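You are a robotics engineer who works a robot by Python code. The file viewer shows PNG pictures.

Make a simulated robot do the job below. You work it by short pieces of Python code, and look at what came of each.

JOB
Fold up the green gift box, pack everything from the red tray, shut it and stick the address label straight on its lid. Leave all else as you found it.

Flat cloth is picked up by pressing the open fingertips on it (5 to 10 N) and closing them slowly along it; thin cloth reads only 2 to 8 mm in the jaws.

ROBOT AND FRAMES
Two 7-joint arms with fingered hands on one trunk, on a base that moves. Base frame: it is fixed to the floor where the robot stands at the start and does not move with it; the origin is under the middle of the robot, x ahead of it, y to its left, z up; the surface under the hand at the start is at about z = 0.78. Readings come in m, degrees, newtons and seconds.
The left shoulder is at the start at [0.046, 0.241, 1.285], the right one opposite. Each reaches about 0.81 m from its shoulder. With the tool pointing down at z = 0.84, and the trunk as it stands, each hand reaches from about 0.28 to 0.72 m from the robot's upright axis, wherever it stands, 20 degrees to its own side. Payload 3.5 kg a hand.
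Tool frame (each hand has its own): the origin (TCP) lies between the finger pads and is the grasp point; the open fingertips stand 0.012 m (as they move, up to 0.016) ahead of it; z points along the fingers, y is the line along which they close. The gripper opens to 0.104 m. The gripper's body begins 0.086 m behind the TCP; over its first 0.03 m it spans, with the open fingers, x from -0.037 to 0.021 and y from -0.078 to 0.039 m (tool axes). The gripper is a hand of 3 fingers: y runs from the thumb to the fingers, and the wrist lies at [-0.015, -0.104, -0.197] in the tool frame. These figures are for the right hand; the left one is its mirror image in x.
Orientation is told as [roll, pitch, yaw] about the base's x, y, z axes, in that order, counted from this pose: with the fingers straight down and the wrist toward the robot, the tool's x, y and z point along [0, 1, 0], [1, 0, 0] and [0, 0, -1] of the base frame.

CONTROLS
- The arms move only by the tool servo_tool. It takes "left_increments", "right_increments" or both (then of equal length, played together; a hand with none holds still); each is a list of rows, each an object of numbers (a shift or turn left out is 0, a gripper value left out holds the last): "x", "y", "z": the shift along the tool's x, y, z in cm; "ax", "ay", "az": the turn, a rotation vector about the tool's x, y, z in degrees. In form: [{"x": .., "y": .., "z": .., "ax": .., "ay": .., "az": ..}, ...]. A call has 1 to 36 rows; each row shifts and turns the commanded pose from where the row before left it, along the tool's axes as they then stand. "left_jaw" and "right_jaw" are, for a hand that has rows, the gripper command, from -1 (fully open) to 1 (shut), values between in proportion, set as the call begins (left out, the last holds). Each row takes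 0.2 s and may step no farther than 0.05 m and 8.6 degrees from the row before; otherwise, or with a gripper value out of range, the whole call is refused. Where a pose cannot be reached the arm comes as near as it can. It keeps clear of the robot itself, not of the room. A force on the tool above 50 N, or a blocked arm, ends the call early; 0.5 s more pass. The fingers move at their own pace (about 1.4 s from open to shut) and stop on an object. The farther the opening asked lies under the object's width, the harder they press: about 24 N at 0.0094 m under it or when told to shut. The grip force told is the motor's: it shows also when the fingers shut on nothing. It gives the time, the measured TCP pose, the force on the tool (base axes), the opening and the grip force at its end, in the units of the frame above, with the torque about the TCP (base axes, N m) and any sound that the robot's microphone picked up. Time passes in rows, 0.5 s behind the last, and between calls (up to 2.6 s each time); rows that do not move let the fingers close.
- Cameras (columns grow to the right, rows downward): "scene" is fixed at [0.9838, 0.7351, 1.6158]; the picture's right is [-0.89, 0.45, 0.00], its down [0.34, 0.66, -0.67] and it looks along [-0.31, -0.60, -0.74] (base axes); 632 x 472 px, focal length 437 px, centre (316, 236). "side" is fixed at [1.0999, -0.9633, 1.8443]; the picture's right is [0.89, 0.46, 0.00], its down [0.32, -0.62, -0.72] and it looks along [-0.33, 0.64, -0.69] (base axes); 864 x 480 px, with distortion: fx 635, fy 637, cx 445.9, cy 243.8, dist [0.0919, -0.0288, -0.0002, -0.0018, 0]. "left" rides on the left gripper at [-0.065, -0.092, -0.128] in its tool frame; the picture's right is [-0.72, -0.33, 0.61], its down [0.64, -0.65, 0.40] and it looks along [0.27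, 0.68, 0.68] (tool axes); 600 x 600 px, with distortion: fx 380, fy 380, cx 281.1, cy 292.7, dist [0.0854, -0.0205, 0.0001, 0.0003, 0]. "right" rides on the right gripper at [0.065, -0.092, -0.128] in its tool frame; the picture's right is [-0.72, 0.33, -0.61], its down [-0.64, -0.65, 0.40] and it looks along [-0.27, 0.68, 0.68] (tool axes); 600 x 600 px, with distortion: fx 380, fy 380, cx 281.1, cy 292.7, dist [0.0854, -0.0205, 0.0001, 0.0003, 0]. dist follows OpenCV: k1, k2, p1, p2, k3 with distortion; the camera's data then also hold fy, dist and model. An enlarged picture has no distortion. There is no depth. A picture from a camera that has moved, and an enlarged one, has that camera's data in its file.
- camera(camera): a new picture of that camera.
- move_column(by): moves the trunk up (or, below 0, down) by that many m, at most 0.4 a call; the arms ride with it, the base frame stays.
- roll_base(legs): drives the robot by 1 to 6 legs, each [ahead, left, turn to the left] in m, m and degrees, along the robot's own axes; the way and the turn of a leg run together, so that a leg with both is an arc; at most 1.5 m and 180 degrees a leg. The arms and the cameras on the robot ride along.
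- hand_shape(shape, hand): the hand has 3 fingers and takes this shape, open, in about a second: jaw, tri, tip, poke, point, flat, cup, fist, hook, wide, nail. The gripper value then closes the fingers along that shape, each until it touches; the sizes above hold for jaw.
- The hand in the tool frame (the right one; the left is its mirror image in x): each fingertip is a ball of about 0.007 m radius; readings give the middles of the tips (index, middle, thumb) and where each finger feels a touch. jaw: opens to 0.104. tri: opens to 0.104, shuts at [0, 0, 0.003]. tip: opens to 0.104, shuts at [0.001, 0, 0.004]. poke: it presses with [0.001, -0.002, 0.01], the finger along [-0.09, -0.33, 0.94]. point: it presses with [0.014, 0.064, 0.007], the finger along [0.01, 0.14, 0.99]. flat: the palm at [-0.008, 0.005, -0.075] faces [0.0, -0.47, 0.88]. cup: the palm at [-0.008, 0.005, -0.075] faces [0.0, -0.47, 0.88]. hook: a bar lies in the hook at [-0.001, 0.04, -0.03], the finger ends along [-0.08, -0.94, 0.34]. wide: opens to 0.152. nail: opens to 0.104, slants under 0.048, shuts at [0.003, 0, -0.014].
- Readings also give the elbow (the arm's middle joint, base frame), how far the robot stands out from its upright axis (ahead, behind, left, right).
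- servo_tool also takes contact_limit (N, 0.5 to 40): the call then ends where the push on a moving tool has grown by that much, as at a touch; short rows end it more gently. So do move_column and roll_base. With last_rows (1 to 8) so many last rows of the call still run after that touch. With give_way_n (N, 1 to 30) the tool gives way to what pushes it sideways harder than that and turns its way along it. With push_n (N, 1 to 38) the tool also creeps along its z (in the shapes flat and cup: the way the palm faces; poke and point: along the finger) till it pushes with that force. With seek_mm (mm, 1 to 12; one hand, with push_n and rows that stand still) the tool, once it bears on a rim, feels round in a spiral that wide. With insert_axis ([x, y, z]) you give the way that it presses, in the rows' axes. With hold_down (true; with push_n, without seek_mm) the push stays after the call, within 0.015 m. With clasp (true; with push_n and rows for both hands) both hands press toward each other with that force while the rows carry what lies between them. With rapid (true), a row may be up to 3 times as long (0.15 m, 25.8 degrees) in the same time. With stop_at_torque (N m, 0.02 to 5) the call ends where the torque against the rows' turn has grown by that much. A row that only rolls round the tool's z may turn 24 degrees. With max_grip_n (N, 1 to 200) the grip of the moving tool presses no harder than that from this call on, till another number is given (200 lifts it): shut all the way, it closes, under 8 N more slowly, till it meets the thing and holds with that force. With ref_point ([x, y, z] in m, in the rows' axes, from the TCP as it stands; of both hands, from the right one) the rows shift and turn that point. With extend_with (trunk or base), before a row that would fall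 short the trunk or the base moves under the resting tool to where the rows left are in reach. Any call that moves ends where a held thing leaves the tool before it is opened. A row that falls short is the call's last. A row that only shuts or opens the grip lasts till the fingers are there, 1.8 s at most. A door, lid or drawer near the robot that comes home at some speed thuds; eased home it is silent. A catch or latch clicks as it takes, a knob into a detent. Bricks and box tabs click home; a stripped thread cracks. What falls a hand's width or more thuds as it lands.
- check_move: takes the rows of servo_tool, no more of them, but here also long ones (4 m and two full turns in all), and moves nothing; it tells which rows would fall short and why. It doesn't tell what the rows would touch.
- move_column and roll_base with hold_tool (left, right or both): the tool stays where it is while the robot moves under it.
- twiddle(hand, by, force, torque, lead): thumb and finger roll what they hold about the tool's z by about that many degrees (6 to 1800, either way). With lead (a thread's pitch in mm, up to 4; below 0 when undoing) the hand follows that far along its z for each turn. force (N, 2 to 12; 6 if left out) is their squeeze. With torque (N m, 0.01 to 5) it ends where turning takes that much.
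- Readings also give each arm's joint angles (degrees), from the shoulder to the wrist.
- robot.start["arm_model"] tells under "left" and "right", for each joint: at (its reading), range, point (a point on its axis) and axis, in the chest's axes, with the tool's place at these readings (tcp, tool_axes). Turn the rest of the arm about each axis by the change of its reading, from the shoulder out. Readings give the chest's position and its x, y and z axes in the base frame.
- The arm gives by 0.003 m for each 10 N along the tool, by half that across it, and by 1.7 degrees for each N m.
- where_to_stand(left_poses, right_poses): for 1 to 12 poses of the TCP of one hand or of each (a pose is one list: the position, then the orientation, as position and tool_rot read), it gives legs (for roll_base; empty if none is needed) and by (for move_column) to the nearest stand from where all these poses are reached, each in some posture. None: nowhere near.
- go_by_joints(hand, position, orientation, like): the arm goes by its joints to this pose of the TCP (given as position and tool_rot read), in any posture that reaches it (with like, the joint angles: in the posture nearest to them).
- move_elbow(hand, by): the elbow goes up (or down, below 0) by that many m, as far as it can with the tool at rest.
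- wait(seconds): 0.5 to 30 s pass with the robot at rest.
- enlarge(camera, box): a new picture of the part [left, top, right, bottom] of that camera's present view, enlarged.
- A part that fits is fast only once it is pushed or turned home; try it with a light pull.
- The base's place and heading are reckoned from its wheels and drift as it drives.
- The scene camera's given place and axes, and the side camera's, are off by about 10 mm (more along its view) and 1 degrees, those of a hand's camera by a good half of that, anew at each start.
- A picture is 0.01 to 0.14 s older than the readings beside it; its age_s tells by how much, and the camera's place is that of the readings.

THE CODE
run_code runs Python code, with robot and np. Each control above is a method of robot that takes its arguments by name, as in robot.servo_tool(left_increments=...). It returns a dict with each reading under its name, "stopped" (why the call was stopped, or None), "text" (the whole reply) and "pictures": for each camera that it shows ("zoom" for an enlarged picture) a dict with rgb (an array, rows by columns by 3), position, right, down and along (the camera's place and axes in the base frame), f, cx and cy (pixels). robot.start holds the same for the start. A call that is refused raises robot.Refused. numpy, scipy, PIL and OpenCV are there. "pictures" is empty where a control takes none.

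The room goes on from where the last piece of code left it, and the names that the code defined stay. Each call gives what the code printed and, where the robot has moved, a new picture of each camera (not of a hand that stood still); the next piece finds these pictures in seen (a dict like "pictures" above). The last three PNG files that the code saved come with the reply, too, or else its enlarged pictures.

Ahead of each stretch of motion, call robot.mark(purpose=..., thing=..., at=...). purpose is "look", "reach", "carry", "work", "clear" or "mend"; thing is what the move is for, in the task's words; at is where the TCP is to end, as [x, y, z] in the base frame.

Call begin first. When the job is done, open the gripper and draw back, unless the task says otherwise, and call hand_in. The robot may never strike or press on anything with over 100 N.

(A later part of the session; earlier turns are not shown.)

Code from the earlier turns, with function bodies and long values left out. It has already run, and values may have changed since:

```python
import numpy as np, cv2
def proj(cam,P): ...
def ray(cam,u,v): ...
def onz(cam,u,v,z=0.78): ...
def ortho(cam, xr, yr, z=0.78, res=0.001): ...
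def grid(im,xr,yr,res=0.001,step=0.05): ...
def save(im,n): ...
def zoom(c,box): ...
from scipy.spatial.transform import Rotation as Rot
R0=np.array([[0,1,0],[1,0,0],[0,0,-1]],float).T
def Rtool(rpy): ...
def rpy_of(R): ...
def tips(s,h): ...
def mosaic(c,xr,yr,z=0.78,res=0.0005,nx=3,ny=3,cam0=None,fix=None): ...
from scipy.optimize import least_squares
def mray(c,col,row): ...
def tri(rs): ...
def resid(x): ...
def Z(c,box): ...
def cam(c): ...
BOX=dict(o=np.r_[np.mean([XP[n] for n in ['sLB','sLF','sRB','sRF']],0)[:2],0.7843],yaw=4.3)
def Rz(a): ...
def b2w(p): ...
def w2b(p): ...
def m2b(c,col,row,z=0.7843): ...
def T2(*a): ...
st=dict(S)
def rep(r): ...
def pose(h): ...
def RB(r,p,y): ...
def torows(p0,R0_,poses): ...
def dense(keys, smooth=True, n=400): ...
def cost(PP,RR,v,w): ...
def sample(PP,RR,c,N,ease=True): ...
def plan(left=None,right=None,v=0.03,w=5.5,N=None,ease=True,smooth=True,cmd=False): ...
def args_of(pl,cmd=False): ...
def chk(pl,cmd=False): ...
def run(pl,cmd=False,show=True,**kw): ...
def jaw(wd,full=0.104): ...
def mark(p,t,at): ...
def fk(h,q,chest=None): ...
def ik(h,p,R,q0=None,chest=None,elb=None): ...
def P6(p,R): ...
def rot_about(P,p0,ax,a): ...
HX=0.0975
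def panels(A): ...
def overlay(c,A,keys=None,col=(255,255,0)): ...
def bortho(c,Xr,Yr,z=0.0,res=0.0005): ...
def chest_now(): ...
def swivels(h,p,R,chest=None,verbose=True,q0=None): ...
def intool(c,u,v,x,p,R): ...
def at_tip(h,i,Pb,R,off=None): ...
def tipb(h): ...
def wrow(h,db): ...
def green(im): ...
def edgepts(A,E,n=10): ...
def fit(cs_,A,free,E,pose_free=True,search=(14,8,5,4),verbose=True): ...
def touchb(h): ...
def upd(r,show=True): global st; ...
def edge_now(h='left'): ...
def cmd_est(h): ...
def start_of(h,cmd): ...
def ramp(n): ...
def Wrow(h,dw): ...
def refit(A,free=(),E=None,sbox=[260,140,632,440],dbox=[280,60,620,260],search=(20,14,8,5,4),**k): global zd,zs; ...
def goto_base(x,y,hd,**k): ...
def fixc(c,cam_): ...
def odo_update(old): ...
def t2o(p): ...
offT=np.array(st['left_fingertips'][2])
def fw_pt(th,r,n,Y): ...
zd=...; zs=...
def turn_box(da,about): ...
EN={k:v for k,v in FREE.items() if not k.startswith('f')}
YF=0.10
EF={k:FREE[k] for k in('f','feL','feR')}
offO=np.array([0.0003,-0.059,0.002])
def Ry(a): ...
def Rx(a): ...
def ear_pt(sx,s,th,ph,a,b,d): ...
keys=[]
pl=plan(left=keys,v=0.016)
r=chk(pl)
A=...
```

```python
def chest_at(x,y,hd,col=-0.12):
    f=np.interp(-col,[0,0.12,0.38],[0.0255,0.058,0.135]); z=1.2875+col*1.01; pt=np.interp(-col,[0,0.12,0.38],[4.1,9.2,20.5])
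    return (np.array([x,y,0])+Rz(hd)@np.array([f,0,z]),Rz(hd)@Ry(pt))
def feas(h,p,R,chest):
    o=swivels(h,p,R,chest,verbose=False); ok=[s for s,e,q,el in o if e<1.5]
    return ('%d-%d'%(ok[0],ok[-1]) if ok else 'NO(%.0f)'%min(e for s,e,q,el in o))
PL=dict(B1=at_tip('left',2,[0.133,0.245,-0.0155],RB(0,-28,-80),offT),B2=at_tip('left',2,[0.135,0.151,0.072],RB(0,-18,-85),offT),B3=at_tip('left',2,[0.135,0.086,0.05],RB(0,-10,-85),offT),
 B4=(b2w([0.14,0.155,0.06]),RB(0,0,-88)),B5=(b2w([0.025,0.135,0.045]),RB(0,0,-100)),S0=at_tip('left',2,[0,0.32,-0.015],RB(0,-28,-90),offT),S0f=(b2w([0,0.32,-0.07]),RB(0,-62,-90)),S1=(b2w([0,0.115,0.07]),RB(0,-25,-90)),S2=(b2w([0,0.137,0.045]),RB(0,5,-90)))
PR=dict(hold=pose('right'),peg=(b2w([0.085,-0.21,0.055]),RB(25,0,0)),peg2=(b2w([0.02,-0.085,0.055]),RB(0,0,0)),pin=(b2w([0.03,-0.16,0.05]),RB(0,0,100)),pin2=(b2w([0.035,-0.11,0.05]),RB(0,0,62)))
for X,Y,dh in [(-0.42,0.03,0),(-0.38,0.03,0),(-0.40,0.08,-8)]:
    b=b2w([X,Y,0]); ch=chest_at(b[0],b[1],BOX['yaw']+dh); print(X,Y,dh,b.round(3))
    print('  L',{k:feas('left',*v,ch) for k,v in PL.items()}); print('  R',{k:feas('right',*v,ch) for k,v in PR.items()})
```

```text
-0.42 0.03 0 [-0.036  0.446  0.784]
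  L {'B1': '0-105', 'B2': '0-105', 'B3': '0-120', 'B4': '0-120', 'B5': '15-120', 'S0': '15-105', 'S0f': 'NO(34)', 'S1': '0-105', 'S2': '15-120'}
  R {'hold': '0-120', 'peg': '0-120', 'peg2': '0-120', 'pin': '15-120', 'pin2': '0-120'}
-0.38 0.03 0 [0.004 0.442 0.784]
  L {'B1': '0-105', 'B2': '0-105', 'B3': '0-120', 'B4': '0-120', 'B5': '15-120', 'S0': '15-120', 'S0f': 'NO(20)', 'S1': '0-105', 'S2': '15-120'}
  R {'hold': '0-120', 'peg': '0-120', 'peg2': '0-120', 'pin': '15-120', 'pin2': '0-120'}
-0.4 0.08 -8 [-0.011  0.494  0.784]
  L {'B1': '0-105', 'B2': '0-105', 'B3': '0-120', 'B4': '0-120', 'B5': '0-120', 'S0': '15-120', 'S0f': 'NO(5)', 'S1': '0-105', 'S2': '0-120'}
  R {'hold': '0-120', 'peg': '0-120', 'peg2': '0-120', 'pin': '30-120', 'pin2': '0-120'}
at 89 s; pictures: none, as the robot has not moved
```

```python
tb=b2w([-0.43,0.02,0]); hd1=BOX['yaw']; x0,y0,h0=st['robot x, y, heading']
def before_drive(k): return (np.array([x0,y0,0])+Rz(h0-hd1)@(k[0]-[tb[0],tb[1],0]),Rz(h0-hd1)@k[1])
hov=before_drive(at_tip('left',2,[0.12,0.27,0.105],RB(0,-24,-75),offT))
k1=at_tip('left',2,ear_pt(-1,1,72,120,0.06,0.066,0.014),Rz(BOX['yaw'])@Ry(-12)@Rz(-42)@R0,offO)
k2=at_tip('left',2,ear_pt(-1,1,74,85,0.10,0.066,0.016),Rz(BOX['yaw'])@Ry(-12)@Rz(-50)@R0,offO)
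pl=plan(left=[k1,k2,hov],v=0.025); r=chk(pl)
if 'short' not in r['text']:
    mark('clear','green gift box: front left ear',hov[0])
    r=run(pl,left_jaw=jaw(0.046))
    if not r['stopped']:
        mark('reach','green gift box: back left ear',b2w([0.12,0.24,0.11]))
        r=goto_base(tb[0],tb[1],hd1,hold_tool='right'); print(st['robot x, y, heading'],st['chest position'])
        cl=cam('left');cr=cam('right'); A={'f':74,'feL':74}
        save(cv2.resize(np.hstack([overlay(cl,A),overlay(cr,A)]),None,fx=1.4,fy=1.4),'c.png')
```

```text
{'left': 9} every row is in reach
left fingertips at the last pose, as now bent (base frame): [[0.37, 0.534, 0.909], [0.351, 0.606, 0.931], [0.332, 0.628, 0.866]]
t 92.7 stopped: None
  left [0.3502, 0.582, 0.8886] box [-0.0485  0.2018  0.1043] [0.2, -24.2, -68.3] F [1.5, -1.1, 0.3] w 0.0442 g 0.0 q [50.8, 40.8, -31.7, 74.9, 105.9, -70.8, -68.2]
  right [0.3993, 0.2883, 0.7953] box [ 0.0281 -0.086   0.011 ] [0.2, 0.6, 0.2] F [-1.7, -2.1, 24.8] w 0.0211 g 2.8 q [43.0, 7.3, -40.5, 88.3, 1.2, -84.1, 45.9]
   right_still pressing with 25
   right_touch [[0.0091, 0.0148, 0.0116], None, [0.0029, -0.0195, 0.011]]
   left joints allow a turn about the tool's z of [110.0, -220.0]
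t 97.3 stopped: None
  left [0.5341, 0.6022, 0.8876] box [0.1326 0.2393 0.1033] [0.3, -23.9, -80.0] F [0.0, -0.2, -0.1] w 0.0442 g 0.1 q [51.0, 40.8, -31.8, 74.9, 105.7, -70.8, -68.0]
  right [0.4016, 0.2915, 0.795] box [ 0.03   -0.0826  0.0107] [0.0, 0.9, 0.4] F [-1.1, -1.6, 24.9] w 0.0211 g 3.0 q [27.7, 21.6, -42.2, 118.7, 5.7, -88.9, 41.9]
   right_still pressing with 25
   right_touch [[0.0091, 0.0149, 0.0113], [-0.0064, 0.0136, 0.0105], [0.0013, -0.0191, 0.0115]]
[-0.0437, 0.4369, -5.2] [0.0125, 0.4336, 1.1653]
at 97 s; pictures: scene, right, left, side, c.png
```

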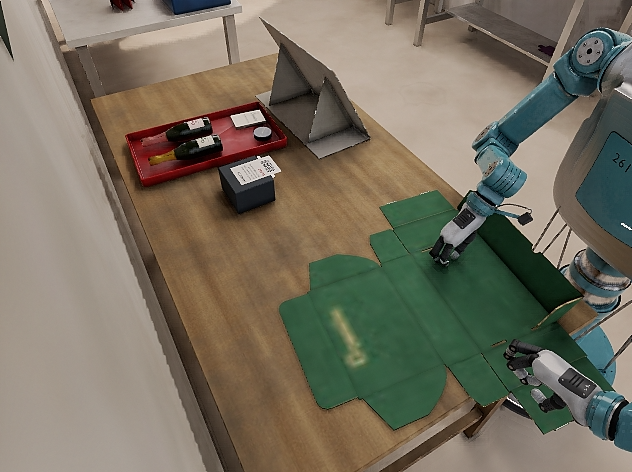

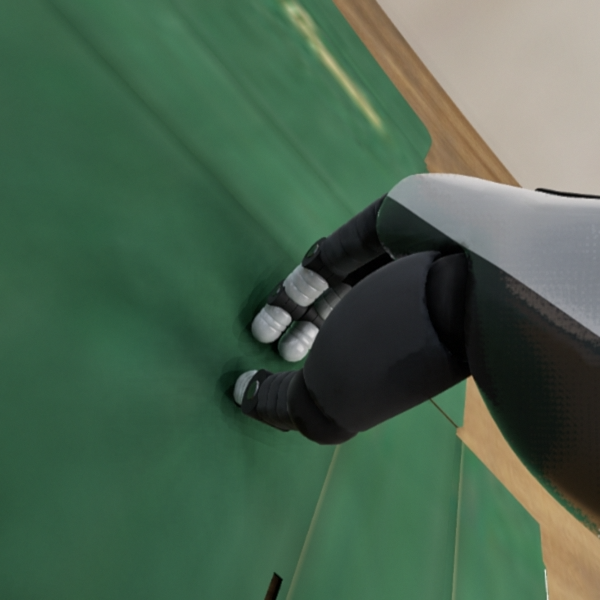

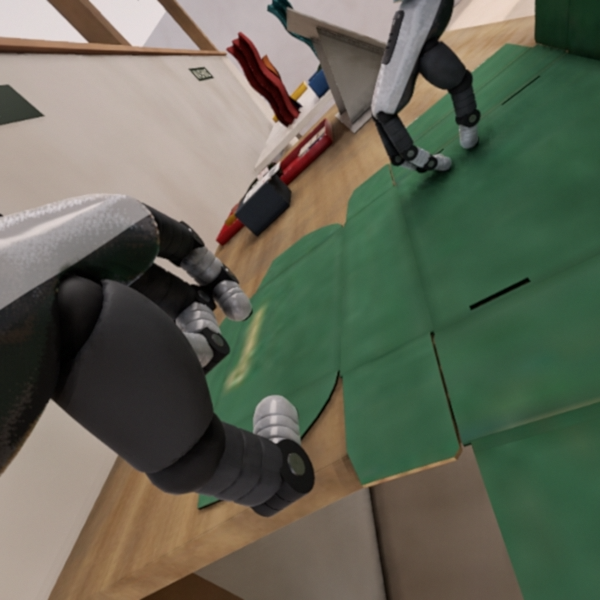

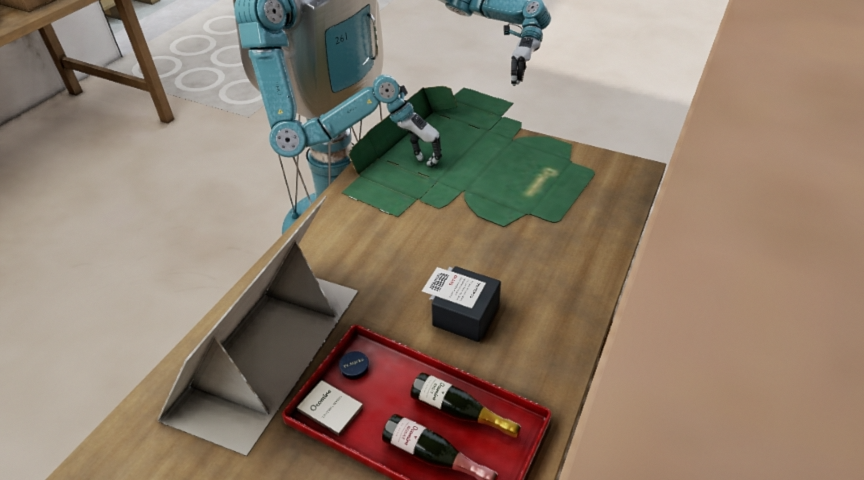

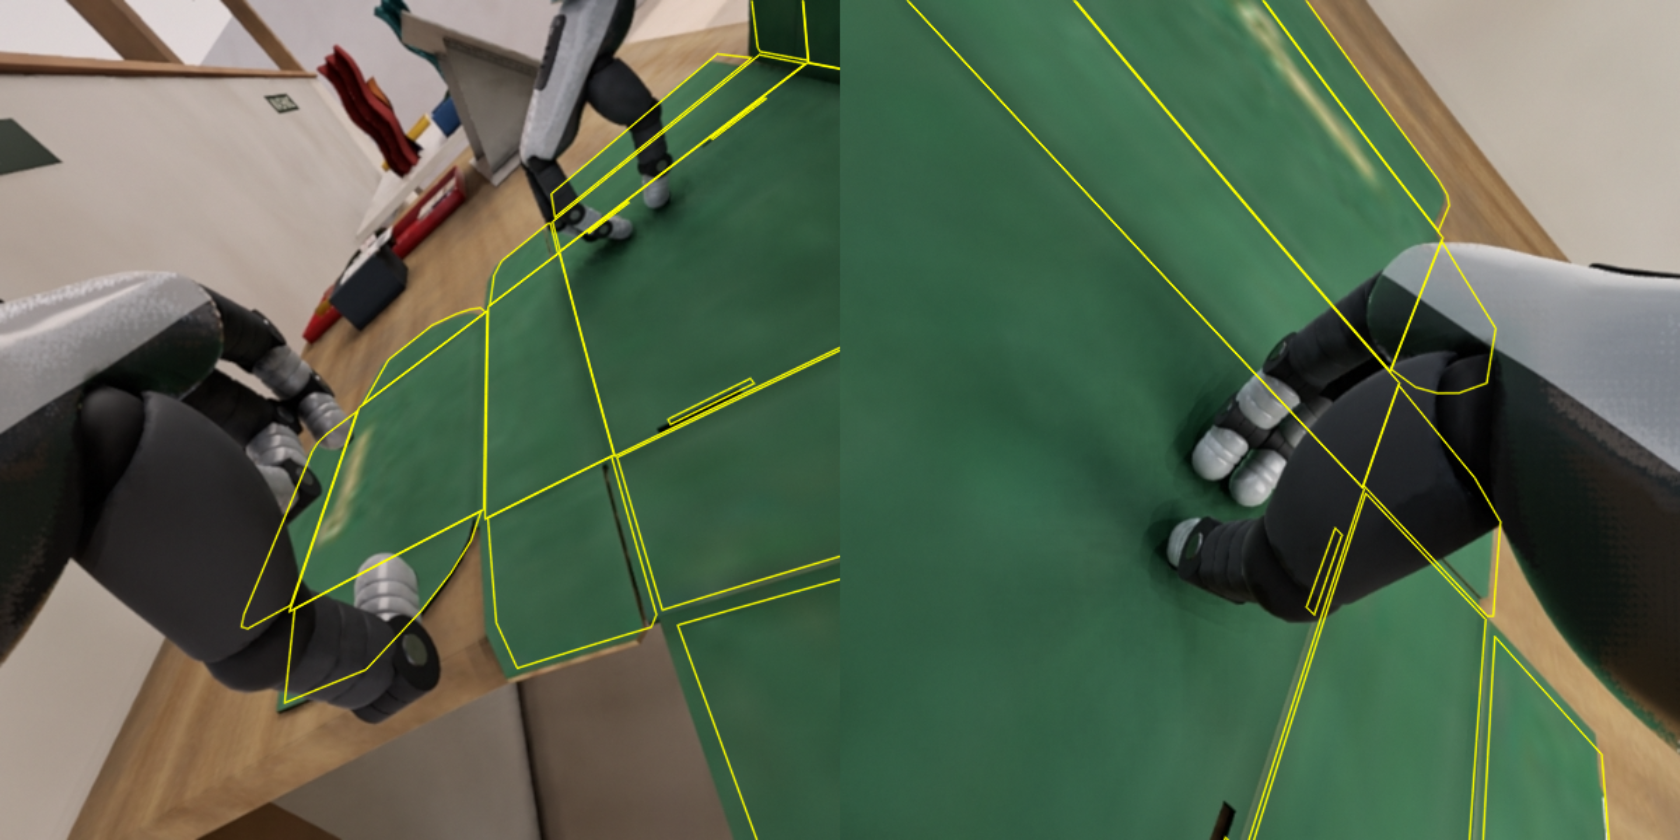

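```python
def locate(pairs,rot=True):
    # pairs: (cam,u,v,[X,Y,z]) -> new BOX
    old=dict(BOX)
    def f(x):
        BOX['o']=np.array([x[0],x[1],old['o'][2]]);BOX['yaw']=x[2]
        return np.r_[np.concatenate([proj(c,b2w(P))-[u,v] for c,u,v,P in pairs]),(x[2]-old['yaw'])*(3 if rot else 1000)]
    s=least_squares(f,[old['o'][0],old['o'][1],old['yaw']],x_scale=[.001,.001,.3]); f(s.x); print(s.fun.round(1),BOX); return old
refit({},E=EN)
old=locate([(cl,433,333,[0.0978,0.141,0]),(cl,471,307,[0.069,0.136,0]),(cl,528,281,[0.033,0.136,0]),(cl,362,484,[0.1605,0.231,0]),(cl,504,102,[0.069,-0.136,0]),(cl,540,76,[0.033,-0.136,0])]); odo_update(old)
def onY(c,u,v,Y):
    o=w2b(c['position']); d=ray(c,u,v)@Rz(BOX['yaw']); return (o+d*(Y-o[1])/d[1]).round(4)
for u,v in[(391,160),(372,110),(385,50),(478,115),(470,72)]: print(onY(cl,u,v,-0.078))
print('table edge',w2b(onz(cl,352,458,0.78)).round(4),w2b(onz(cl,200,530,0.78)).round(4),w2b(t2o([0.53,0.557,0.78])))
A=fit([zs,zd],{'f':74,'feL':74},['f','feL'],{'f':[1],'feR':[2,3,4],'feL':[3,4]},pose_free=False)
save(overlay(zs,A,keys=['f']),'a.png');save(overlay(cl,A),'b.png')
```

```text
fit 241 med 0.35 mm [0.3795 0.3766 0.7843] -5.4 {}
[  7.7  -5.2  13.7   3.5  24.   11.4 -21.2 -26.1 -13.9  19.3 -10.8  20.7
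 -48.7] {'o': array([0.34632501, 0.41588635, 0.7843    ]), 'yaw': np.float64(-21.621046813851475)}
odo [-0.1255  0.1688  0.    ] [  0.     0.   -16.56]
[ 0.1476 -0.078   0.0458]
[ 0.1323 -0.078   0.1002]
[ 0.0934 -0.078   0.1335]
[ 0.0621 -0.078   0.0344]
[ 0.0505 -0.078   0.0712]
table edge [ 0.1552  0.2289 -0.0043] [ 0.3016  0.2847 -0.0043] [ 0.13115298  0.19807273 -0.0043    ]
fit 6 med 0.32 mm [0.3463 0.4159 0.7843] -21.62 {'f': np.float64(72.6), 'feL': np.float64(76.6)}
at 97 s; pictures: a.png, b.png
```

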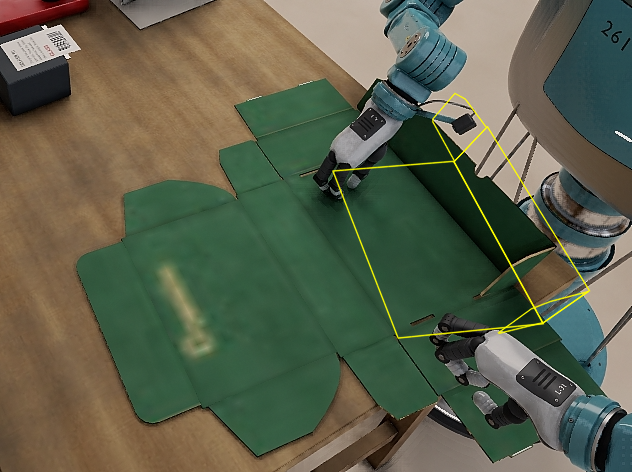

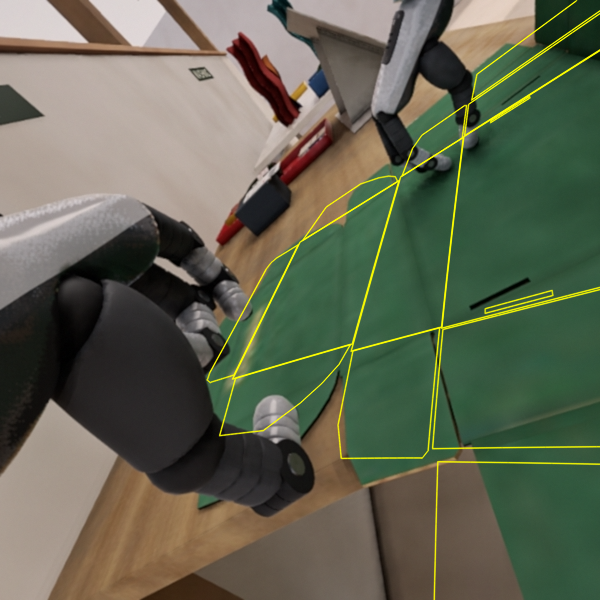

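```python
bad=dict(BOX); BOX['o']=np.array([0.383,0.38,0.7843]); BOX['yaw']=-5.4; odo_update(bad)
old=locate([(cl,433,333,[0.0978,0.141,0]),(cl,471,307,[0.069,0.136,0]),(cl,528,281,[0.033,0.136,0]),(cl,362,484,[0.1605,0.231,0]),(cl,504,102,[-0.033,-0.136,0]),(cl,540,76,[-0.069,-0.136,0])]); odo_update(old)
for u,v in[(391,160),(372,110),(385,50),(478,115),(470,72)]: print(onY(cl,u,v,-0.078))
print('table edge',w2b(onz(cl,352,458,0.78)).round(4),w2b(onz(cl,200,530,0.78)).round(4),w2b(t2o([0.53,0.557,0.78])))
refit({},E=EN)
A=fit([zs,zd],{'f':74,'feL':74},['f','feL'],{'f':[1],'feR':[2,3,4],'feL':[3,4]},pose_free=False)
save(overlay(zs,A,keys=['f']),'a.png');save(overlay(cl,A),'b.png'); print(tipb('left'),tipb('right'))
```

```text
odo [-0.0011  0.011   0.    ] [ 0.    0.   -0.34]
[-1.4 -0.8 -0.5  0.7  1.  -1.7 -0.3  0.8 -0.6  1.3  0.8 -1.1  0.1] {'o': array([0.38534375, 0.37908004, 0.7843    ]), 'yaw': np.float64(-5.374075400231008)}
odo [0.0015 0.0099 0.    ] [ 0.    0.   -0.31]
[ 0.077  -0.078   0.0475]
[ 0.0628 -0.078   0.1004]
[ 0.0256 -0.078   0.1324]
[-0.0058 -0.078   0.0277]
[-0.0178 -0.078   0.0653]
table edge [ 0.1707  0.2093 -0.0043] [ 0.3269  0.2219 -0.0043] [ 0.13115298  0.19807273 -0.0043    ]
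fit 242 med 0.33 mm [0.3853 0.3791 0.7843] -5.37 {}
fit 27 med 0.36 mm [0.3853 0.3791 0.7843] -5.37 {'f': np.float64(69.1), 'feL': np.float64(265.5)}
[[0.1322 0.2143 0.1285]
 [0.1298 0.2598 0.145 ]
 [0.1175 0.269  0.103 ]] [[ 0.0367 -0.0782  0.0069]
 [ 0.0411 -0.0956  0.0079]
 [ 0.0085 -0.0882  0.0091]]
at 97 s; pictures: a.png, b.png
```

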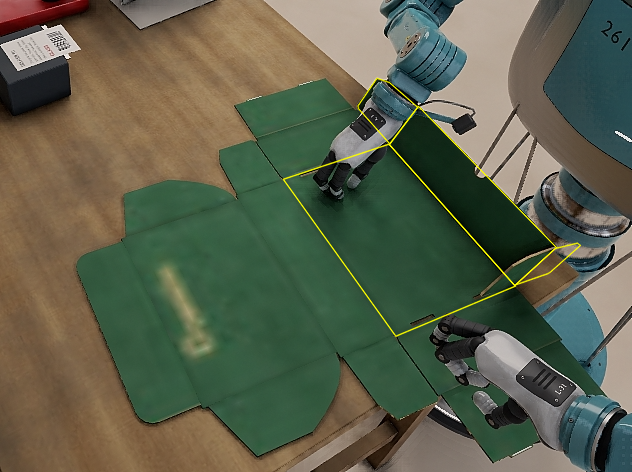

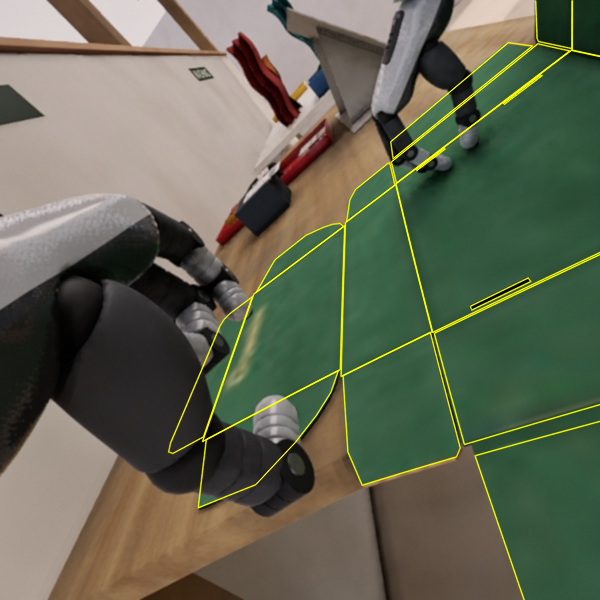

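```python
offT=np.array(st['left_fingertips'][2]); print(offT)
k=[at_tip('left',2,[0.124,0.252,0.03],RB(0,-28,-82),offT),at_tip('left',2,[0.126,0.249,-0.008],RB(0,-28,-84),offT),at_tip('left',2,[0.127,0.238,-0.017],RB(0,-28,-84),offT),at_tip('left',2,[0.128,0.2225,-0.0155],RB(0,-28,-84),offT)]
pl=plan(left=k,v=0.018); r=chk(pl)
if 'short' not in r['text']:
    mark('reach','green gift box: back left ear',k[-1][0])
    run(pl); print(tipb('left'),touchb('left'))
    cl=cam('left'); save(overlay(cl,{'f':70}),'b.png')
```

```text
[-0.0006 -0.0315 -0.0136]
{'left': 8} every row is in reach
left fingertips at the last pose, as now bent (base frame): [[0.534, 0.534, 0.799], [0.543, 0.58, 0.812], [0.533, 0.588, 0.77]]
t 99.3 stopped: None
  left [0.5347, 0.5538, 0.7735] box [ 0.1324  0.1879 -0.0108] [0.1, -28.2, -89.4] F [0.9, 0.6, -0.4] w 0.0442 g 0.2 q [54.5, 22.5, -33.2, 39.4, 105.8, -78.2, -98.6]
  right [0.4017, 0.2915, 0.795] box [ 0.0245 -0.0856  0.0107] [0.0, 0.9, 0.4] F [-2.7, -2.3, 25.0] w 0.0212 g 2.4 q [27.8, 21.6, -42.3, 118.6, 5.6, -88.9, 41.9]
   right_still pressing with 25
   right_touch [[0.0089, 0.0148, 0.0109], [-0.0072, 0.0135, 0.0113], [0.0018, -0.019, 0.0112]]
   left joints allow a turn about the tool's z of [10.0, -50.0]
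[[ 0.1336  0.1676  0.016 ]
 [ 0.1386  0.214   0.0291]
 [ 0.1282  0.2219 -0.0137]] [None, None, None]
at 99 s; pictures: scene, left, side, b.png
```

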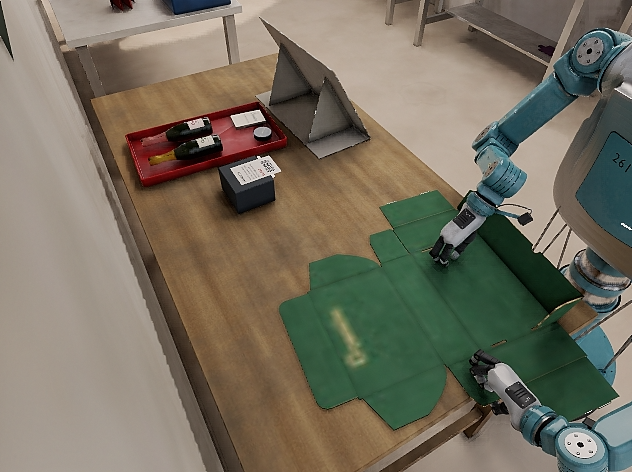

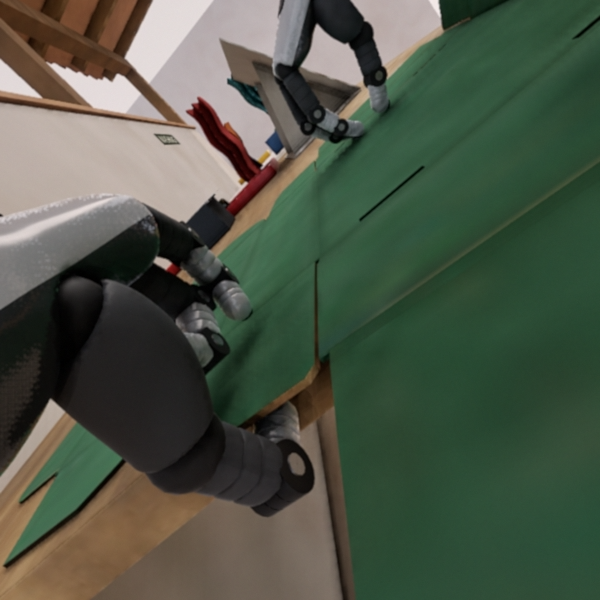

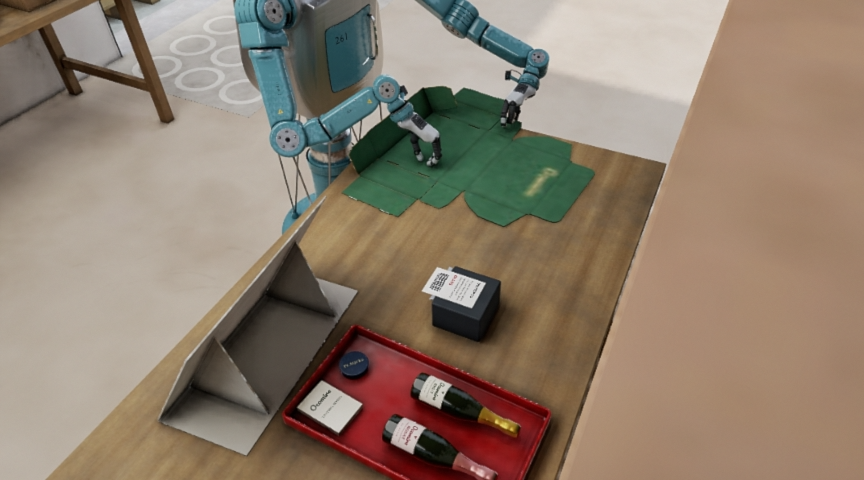

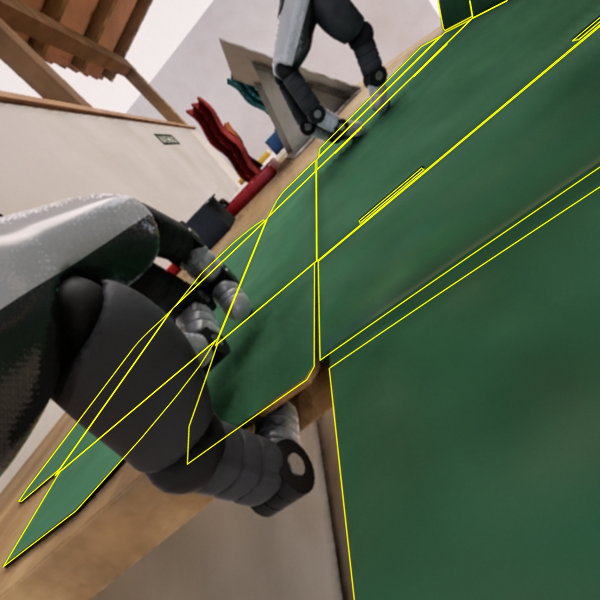

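```python
keys=[]
for ph in (0,12,25,40,55,70,85,100,115,130,149):
    b=np.interp(ph,[0,12,30,149],[0.0815,0.079,0.072,0.069]); a=np.interp(ph,[0,40,149],[0.031,0.04,0.04])
    keys.append(at_tip('left',2,ear_pt(1,1,0,ph,a,b,0.011),RB(0,np.interp(ph,[0,50,149],[-28,-28,-10]),np.interp(ph,[0,149],[-84,-76])),offT))
pl=plan(left=keys,v=0.016); pl['left']+=[pl['left'][-1]]*3
r=chk(pl)
if 'short' not in r['text']:
    mark('work','green gift box: back left ear',keys[-1][0])
    r=run(pl); print(tipb('left'),touchb('left'))
    cl=cam('left'); save(overlay(cl,{'f':70,'beL':147}),'b.png')
```

```text
{'left': 15} every row is in reach
left fingertips at the last pose, as now bent (base frame): [[0.539, 0.393, 0.839], [0.543, 0.433, 0.865], [0.53, 0.452, 0.828]]
t 102.4 stopped: None
  left [0.5364, 0.4197, 0.8206] box [0.1466 0.0546 0.0363] [-0.3, -9.9, -81.2] F [0.5, 0.1, 0.8] w 0.0461 g 0.1 q [61.1, 17.2, -51.6, 65.4, 81.4, -60.7, -50.0]
  right [0.4017, 0.2916, 0.795] box [ 0.0245 -0.0855  0.0107] [0.0, 0.9, 0.4] F [-2.0, -1.1, 25.4] w 0.0212 g 2.7 q [27.7, 21.6, -42.3, 118.5, 5.6, -88.8, 41.9]
   left_mean force [0.35, 0.32, 0.45]
   left_touch [None, None, [0.0024, -0.0263, -0.006]]
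   right_mean force [-2.55, -1.9, 25.55]
   right_still pressing with 25
   right_touch [[0.0094, 0.0133, 0.011], [-0.0074, 0.0142, 0.011], [0.0014, -0.019, 0.011]]
   left joints allow a turn about the tool's z of [30.0, -170.0]
[[0.1526 0.0275 0.0554]
 [0.1528 0.0679 0.0821]
 [0.1374 0.0859 0.0458]] [None, None, array([0.1424, 0.0813, 0.0377])]
at 102 s; pictures: scene, left, side, b.png
```

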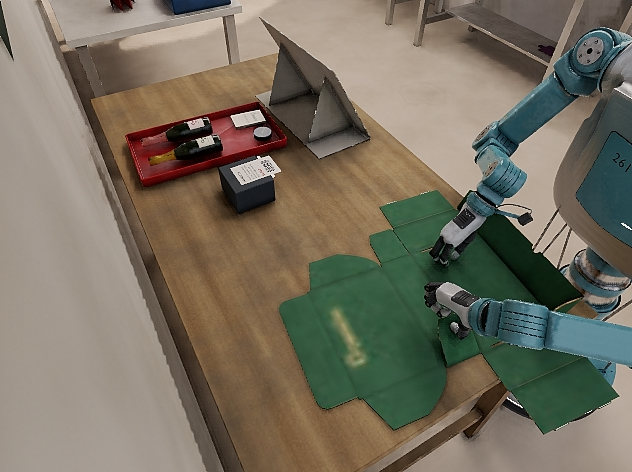

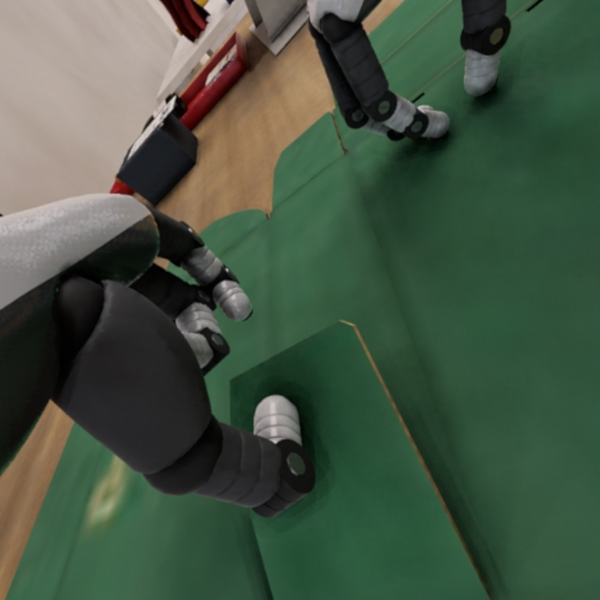

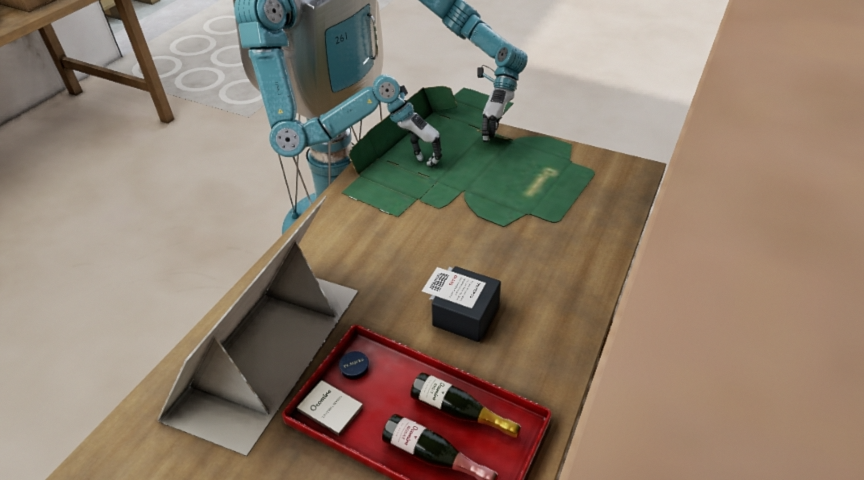

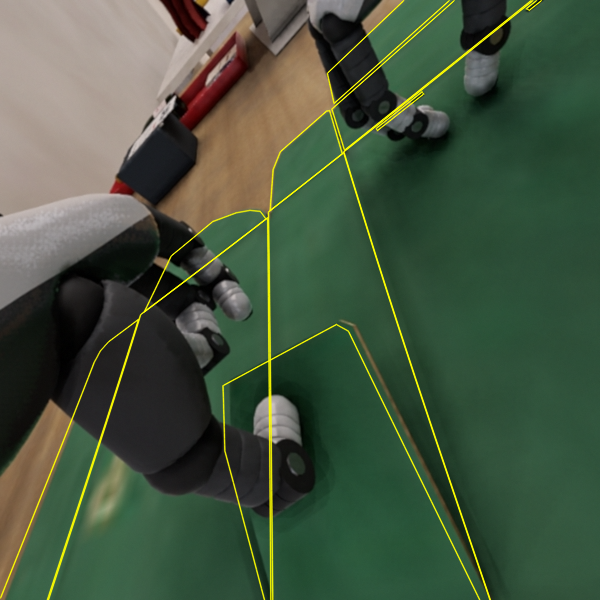

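```python
offP=np.array([-0.002,0,-0.014])
keys=[at_tip('left',2,ear_pt(1,1,0,ph,0.045,0.070,0.012),RB(0,-10,-80),offT) for ph in (125,100)]
keys.append(at_tip('left',2,ear_pt(1,1,0,85,0.054,0.071,0.0015),RB(0,-4,-87),offP))
pl=plan(left=keys,v=0.018); r=chk(pl)
if 'short' not in r['text']:
    mark('reach','green gift box: back left ear',keys[-1][0])
    r=run(pl); print(tipb('left'),touchb('left'))
    cl=cam('left'); save(overlay(cl,{'f':70,'beL':80}),'b.png')
```

```text
{'left': 6} every row is in reach
left fingertips at the last pose, as now bent (base frame): [[0.549, 0.482, 0.856], [0.561, 0.517, 0.887], [0.552, 0.543, 0.853]]
t 104.2 stopped: None
  left [0.5509, 0.508, 0.8415] box [0.1528 0.1439 0.0572] [-0.1, -4.0, -92.7] F [0.0, 0.0, -0.9] w 0.0461 g 0.1 q [67.6, 21.6, -49.6, 56.9, 88.3, -76.9, -67.3]
  right [0.4017, 0.2916, 0.795] box [ 0.0245 -0.0855  0.0107] [0.0, 0.9, 0.4] F [-2.3, -2.3, 26.1] w 0.0212 g 2.6 q [27.7, 21.6, -42.3, 118.5, 5.6, -88.8, 41.9]
   right_still pressing with 25
   right_touch [[0.0087, 0.0132, 0.0116], [-0.0073, 0.0143, 0.0119], [0.0023, -0.0188, 0.0114]]
   left joints allow a turn about the tool's z of [20.0, -190.0]
[[0.1533 0.1143 0.0733]
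 [0.1615 0.151  0.1039]
 [0.15   0.1752 0.07  ]] [None, None, None]
at 104 s; pictures: scene, left, side, b.png
```

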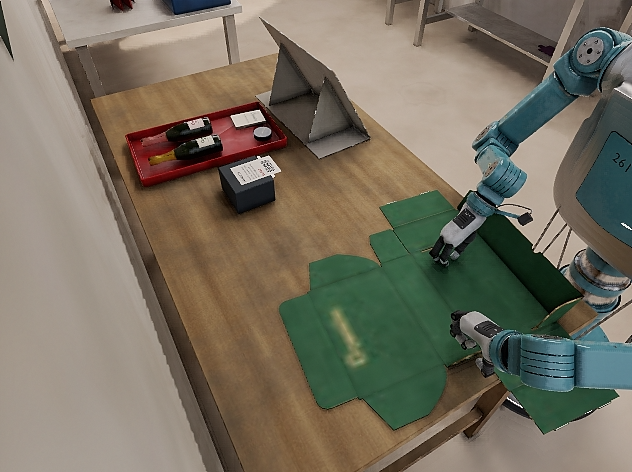

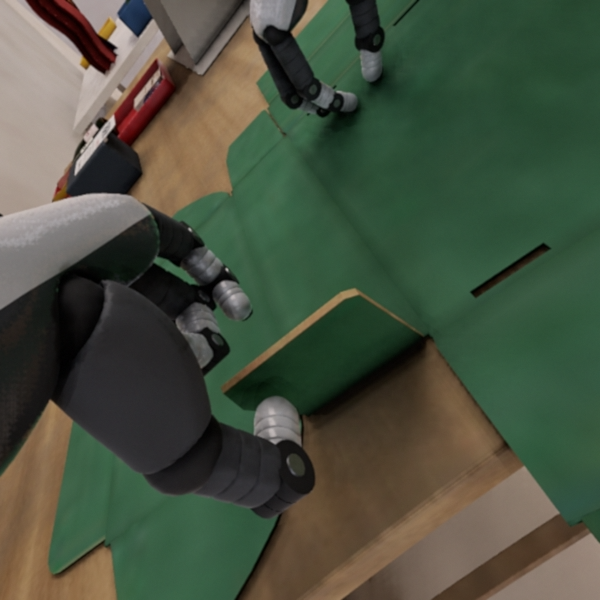

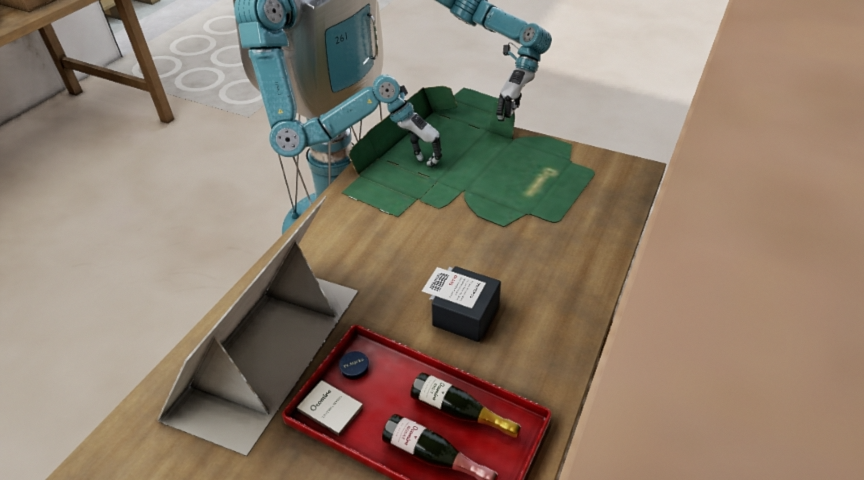

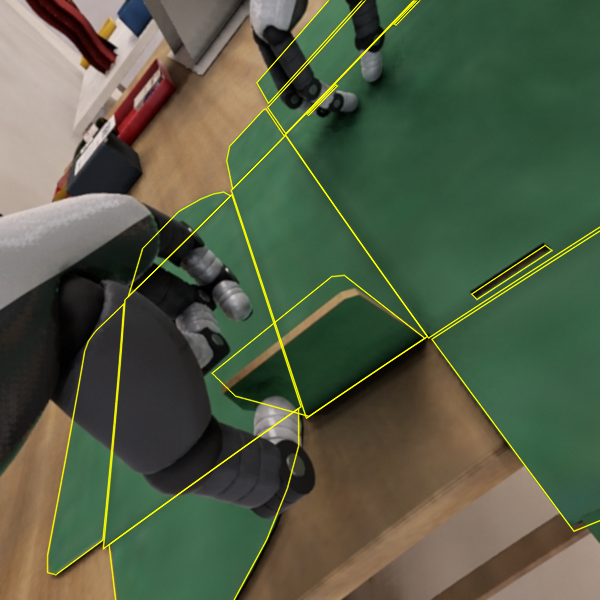

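```python
mark('work','green gift box: back left ear',pose('left')[0])
r=upd(robot.servo_tool(left_increments=[{}],left_jaw=1)); print(tipb('left'),touchb('left'),st['left_fingertips'])
cl=cam('left'); save(overlay(cl,{'f':70,'beL':85}),'b.png')
```

```text
t 106.7 stopped: None
  left [0.5528, 0.5087, 0.8408] box [0.1546 0.1447 0.0565] [0.0, -4.1, -92.7] F [0.2, -0.6, -0.7] w 0.0 g 23.6 q [67.6, 21.5, -49.6, 56.8, 88.3, -76.8, -67.5]
  right [0.4018, 0.2916, 0.795] box [ 0.0246 -0.0855  0.0107] [0.0, 0.9, 0.5] F [-2.3, -1.3, 24.6] w 0.0212 g 2.6 q [27.7, 21.6, -42.3, 118.6, 5.7, -88.8, 41.9]
   left_mean force [0.16, 0.1, -0.04]
   left_touch [[0.0002, -0.0025, -0.009], [0.0072, -0.003, -0.0309], [-0.0031, -0.0056, -0.0143]]
   right_mean force [-2.47, -1.83, 25.46]
   right_still pressing with 25
   right_touch [[0.0081, 0.0144, 0.011], [-0.0077, 0.0139, 0.0101], [0.0014, -0.019, 0.0112]]
   left joints allow a turn about the tool's z of [20.0, -190.0]
[[0.1504 0.1428 0.0707]
 [0.1642 0.1522 0.1059]
 [0.1512 0.1565 0.0719]] [array([0.1547, 0.1479, 0.0653]), array([0.1615, 0.1503, 0.0871]), array([0.1512, 0.1512, 0.0704])] [[-0.0043, 0.0027, -0.014], [0.0099, -0.0035, -0.0498], [-0.0028, -0.0108, -0.0162]]
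at 107 s; pictures: scene, left, side, b.png
```

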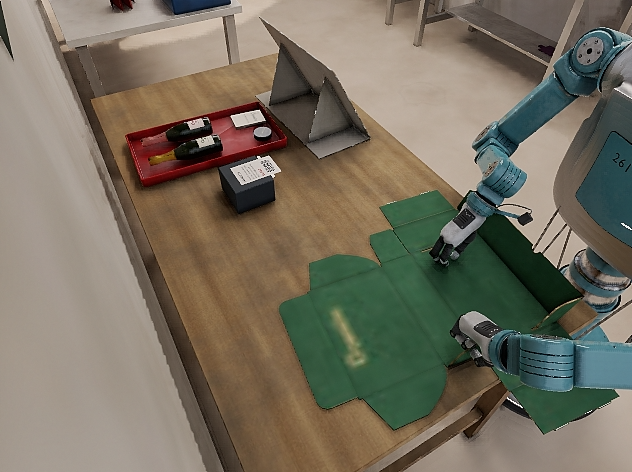

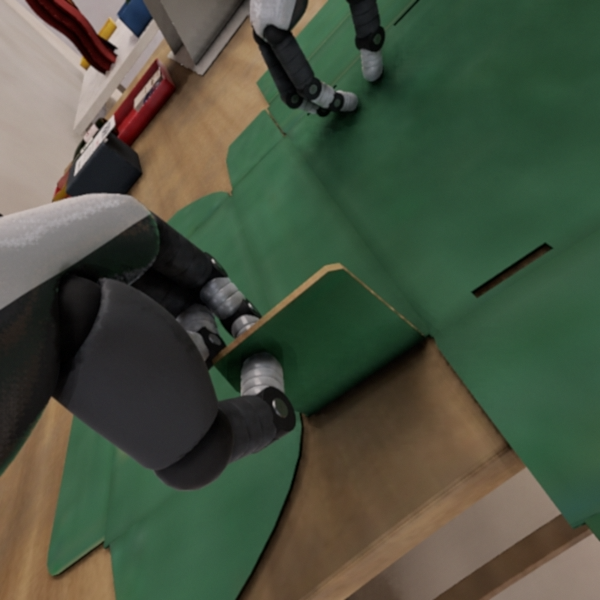

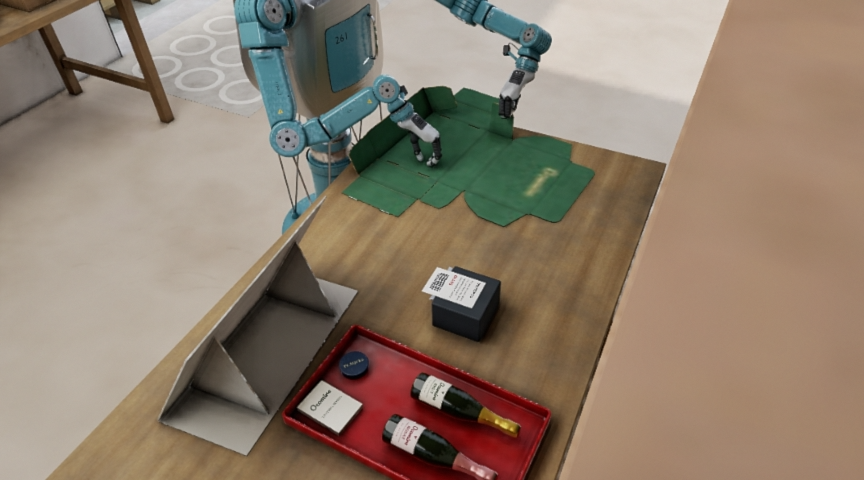

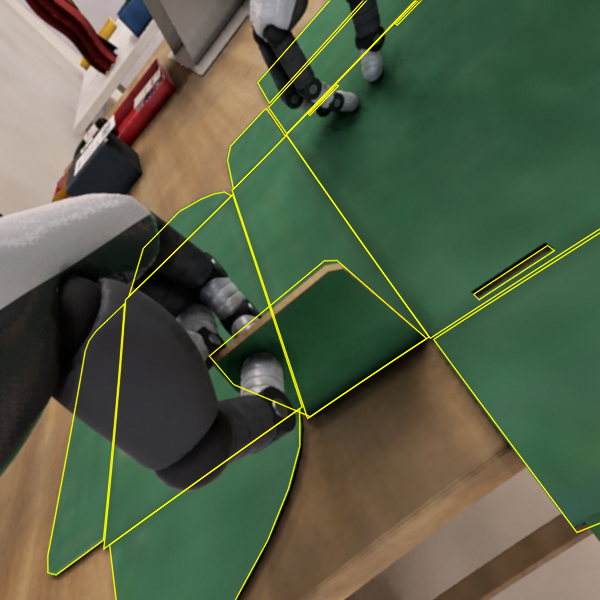

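```python
offP=np.array([-0.0015,-0.004,-0.012]); p,R=pose('left'); P0=w2b(p+R@offP); print(P0)
hz=np.array([HX,0,-0.0015]); keys=[]
for th in range(8,89,8):
    P=rot_about(P0,hz,[0,-1,0],th); P[1]=np.interp(th,[0,88],[P0[1],0.134])
    keys.append(at_tip('left',2,P,RB(0,np.interp(th,[0,88],[-4,0]),np.interp(th,[0,88],[-87.3,-95])),offP))
pl=plan(left=keys,v=0.010); pl['left']+=[pl['left'][-1]]*3
r=chk(pl)
if 'short' not in r['text']:
    mark('work','green gift box: back wall',keys[-1][0])
    r=run(pl); print(tipb('left'),touchb('left'))
    A={'f':70,'feL':85,'b':88,'beL':95}
    cl=cam('left'); save(overlay(cl,A),'b.png')
    zs=Z('scene',[330,100,632,440]); zd=Z('side',[300,0,600,240]); save(overlay(zs,A),'a.png'); save(overlay(zd,A),'c.png')
```

```text
[0.15287433 0.149507   0.0681833 ]
{'left': 17} every row is in reach
left fingertips at the last pose, as now bent (base frame): [[0.423, 0.505, 0.842], [0.436, 0.508, 0.878], [0.426, 0.518, 0.844]]
t 110.2 stopped: None
  left [0.4257, 0.5064, 0.8379] box [0.0283 0.1306 0.0536] [0.7, 0.1, -100.1] F [-9.3, 1.8, 18.4] w 0.0 g 23.4 q [56.1, 35.6, -53.4, 96.9, 84.0, -75.3, -49.2]
  right [0.4009, 0.2916, 0.7947] box [ 0.0237 -0.0856  0.0104] [0.1, 0.7, 0.8] F [-2.2, 1.7, 23.2] w 0.0205 g 1.1 q [27.7, 21.6, -42.3, 118.8, 5.6, -88.7, 41.9]
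   left_mean force [-7.82, 1.52, 18.14]
   left_touch [[-0.0077, -0.0016, -0.0093], [0.0065, -0.0051, -0.0337], [-0.0024, -0.0057, -0.0094]]
   right_mean force [-2.27, 1.14, 23.76]
   right_still pressing with 25
   right_touch [[0.0096, 0.0127, 0.0108], [-0.0068, 0.0143, 0.011], [0.0032, -0.0208, 0.0098]]
   left joints allow a turn about the tool's z of [140.0, -140.0]
[[0.0236 0.1282 0.0675]
 [0.0363 0.1313 0.1127]
 [0.0235 0.1435 0.0701]] [array([0.0206, 0.1328, 0.0628]), array([0.0348, 0.1351, 0.0874]), array([0.0262, 0.1364, 0.063 ])]
at 110 s; pictures: scene, left, side, b.png, a.png, c.png
```

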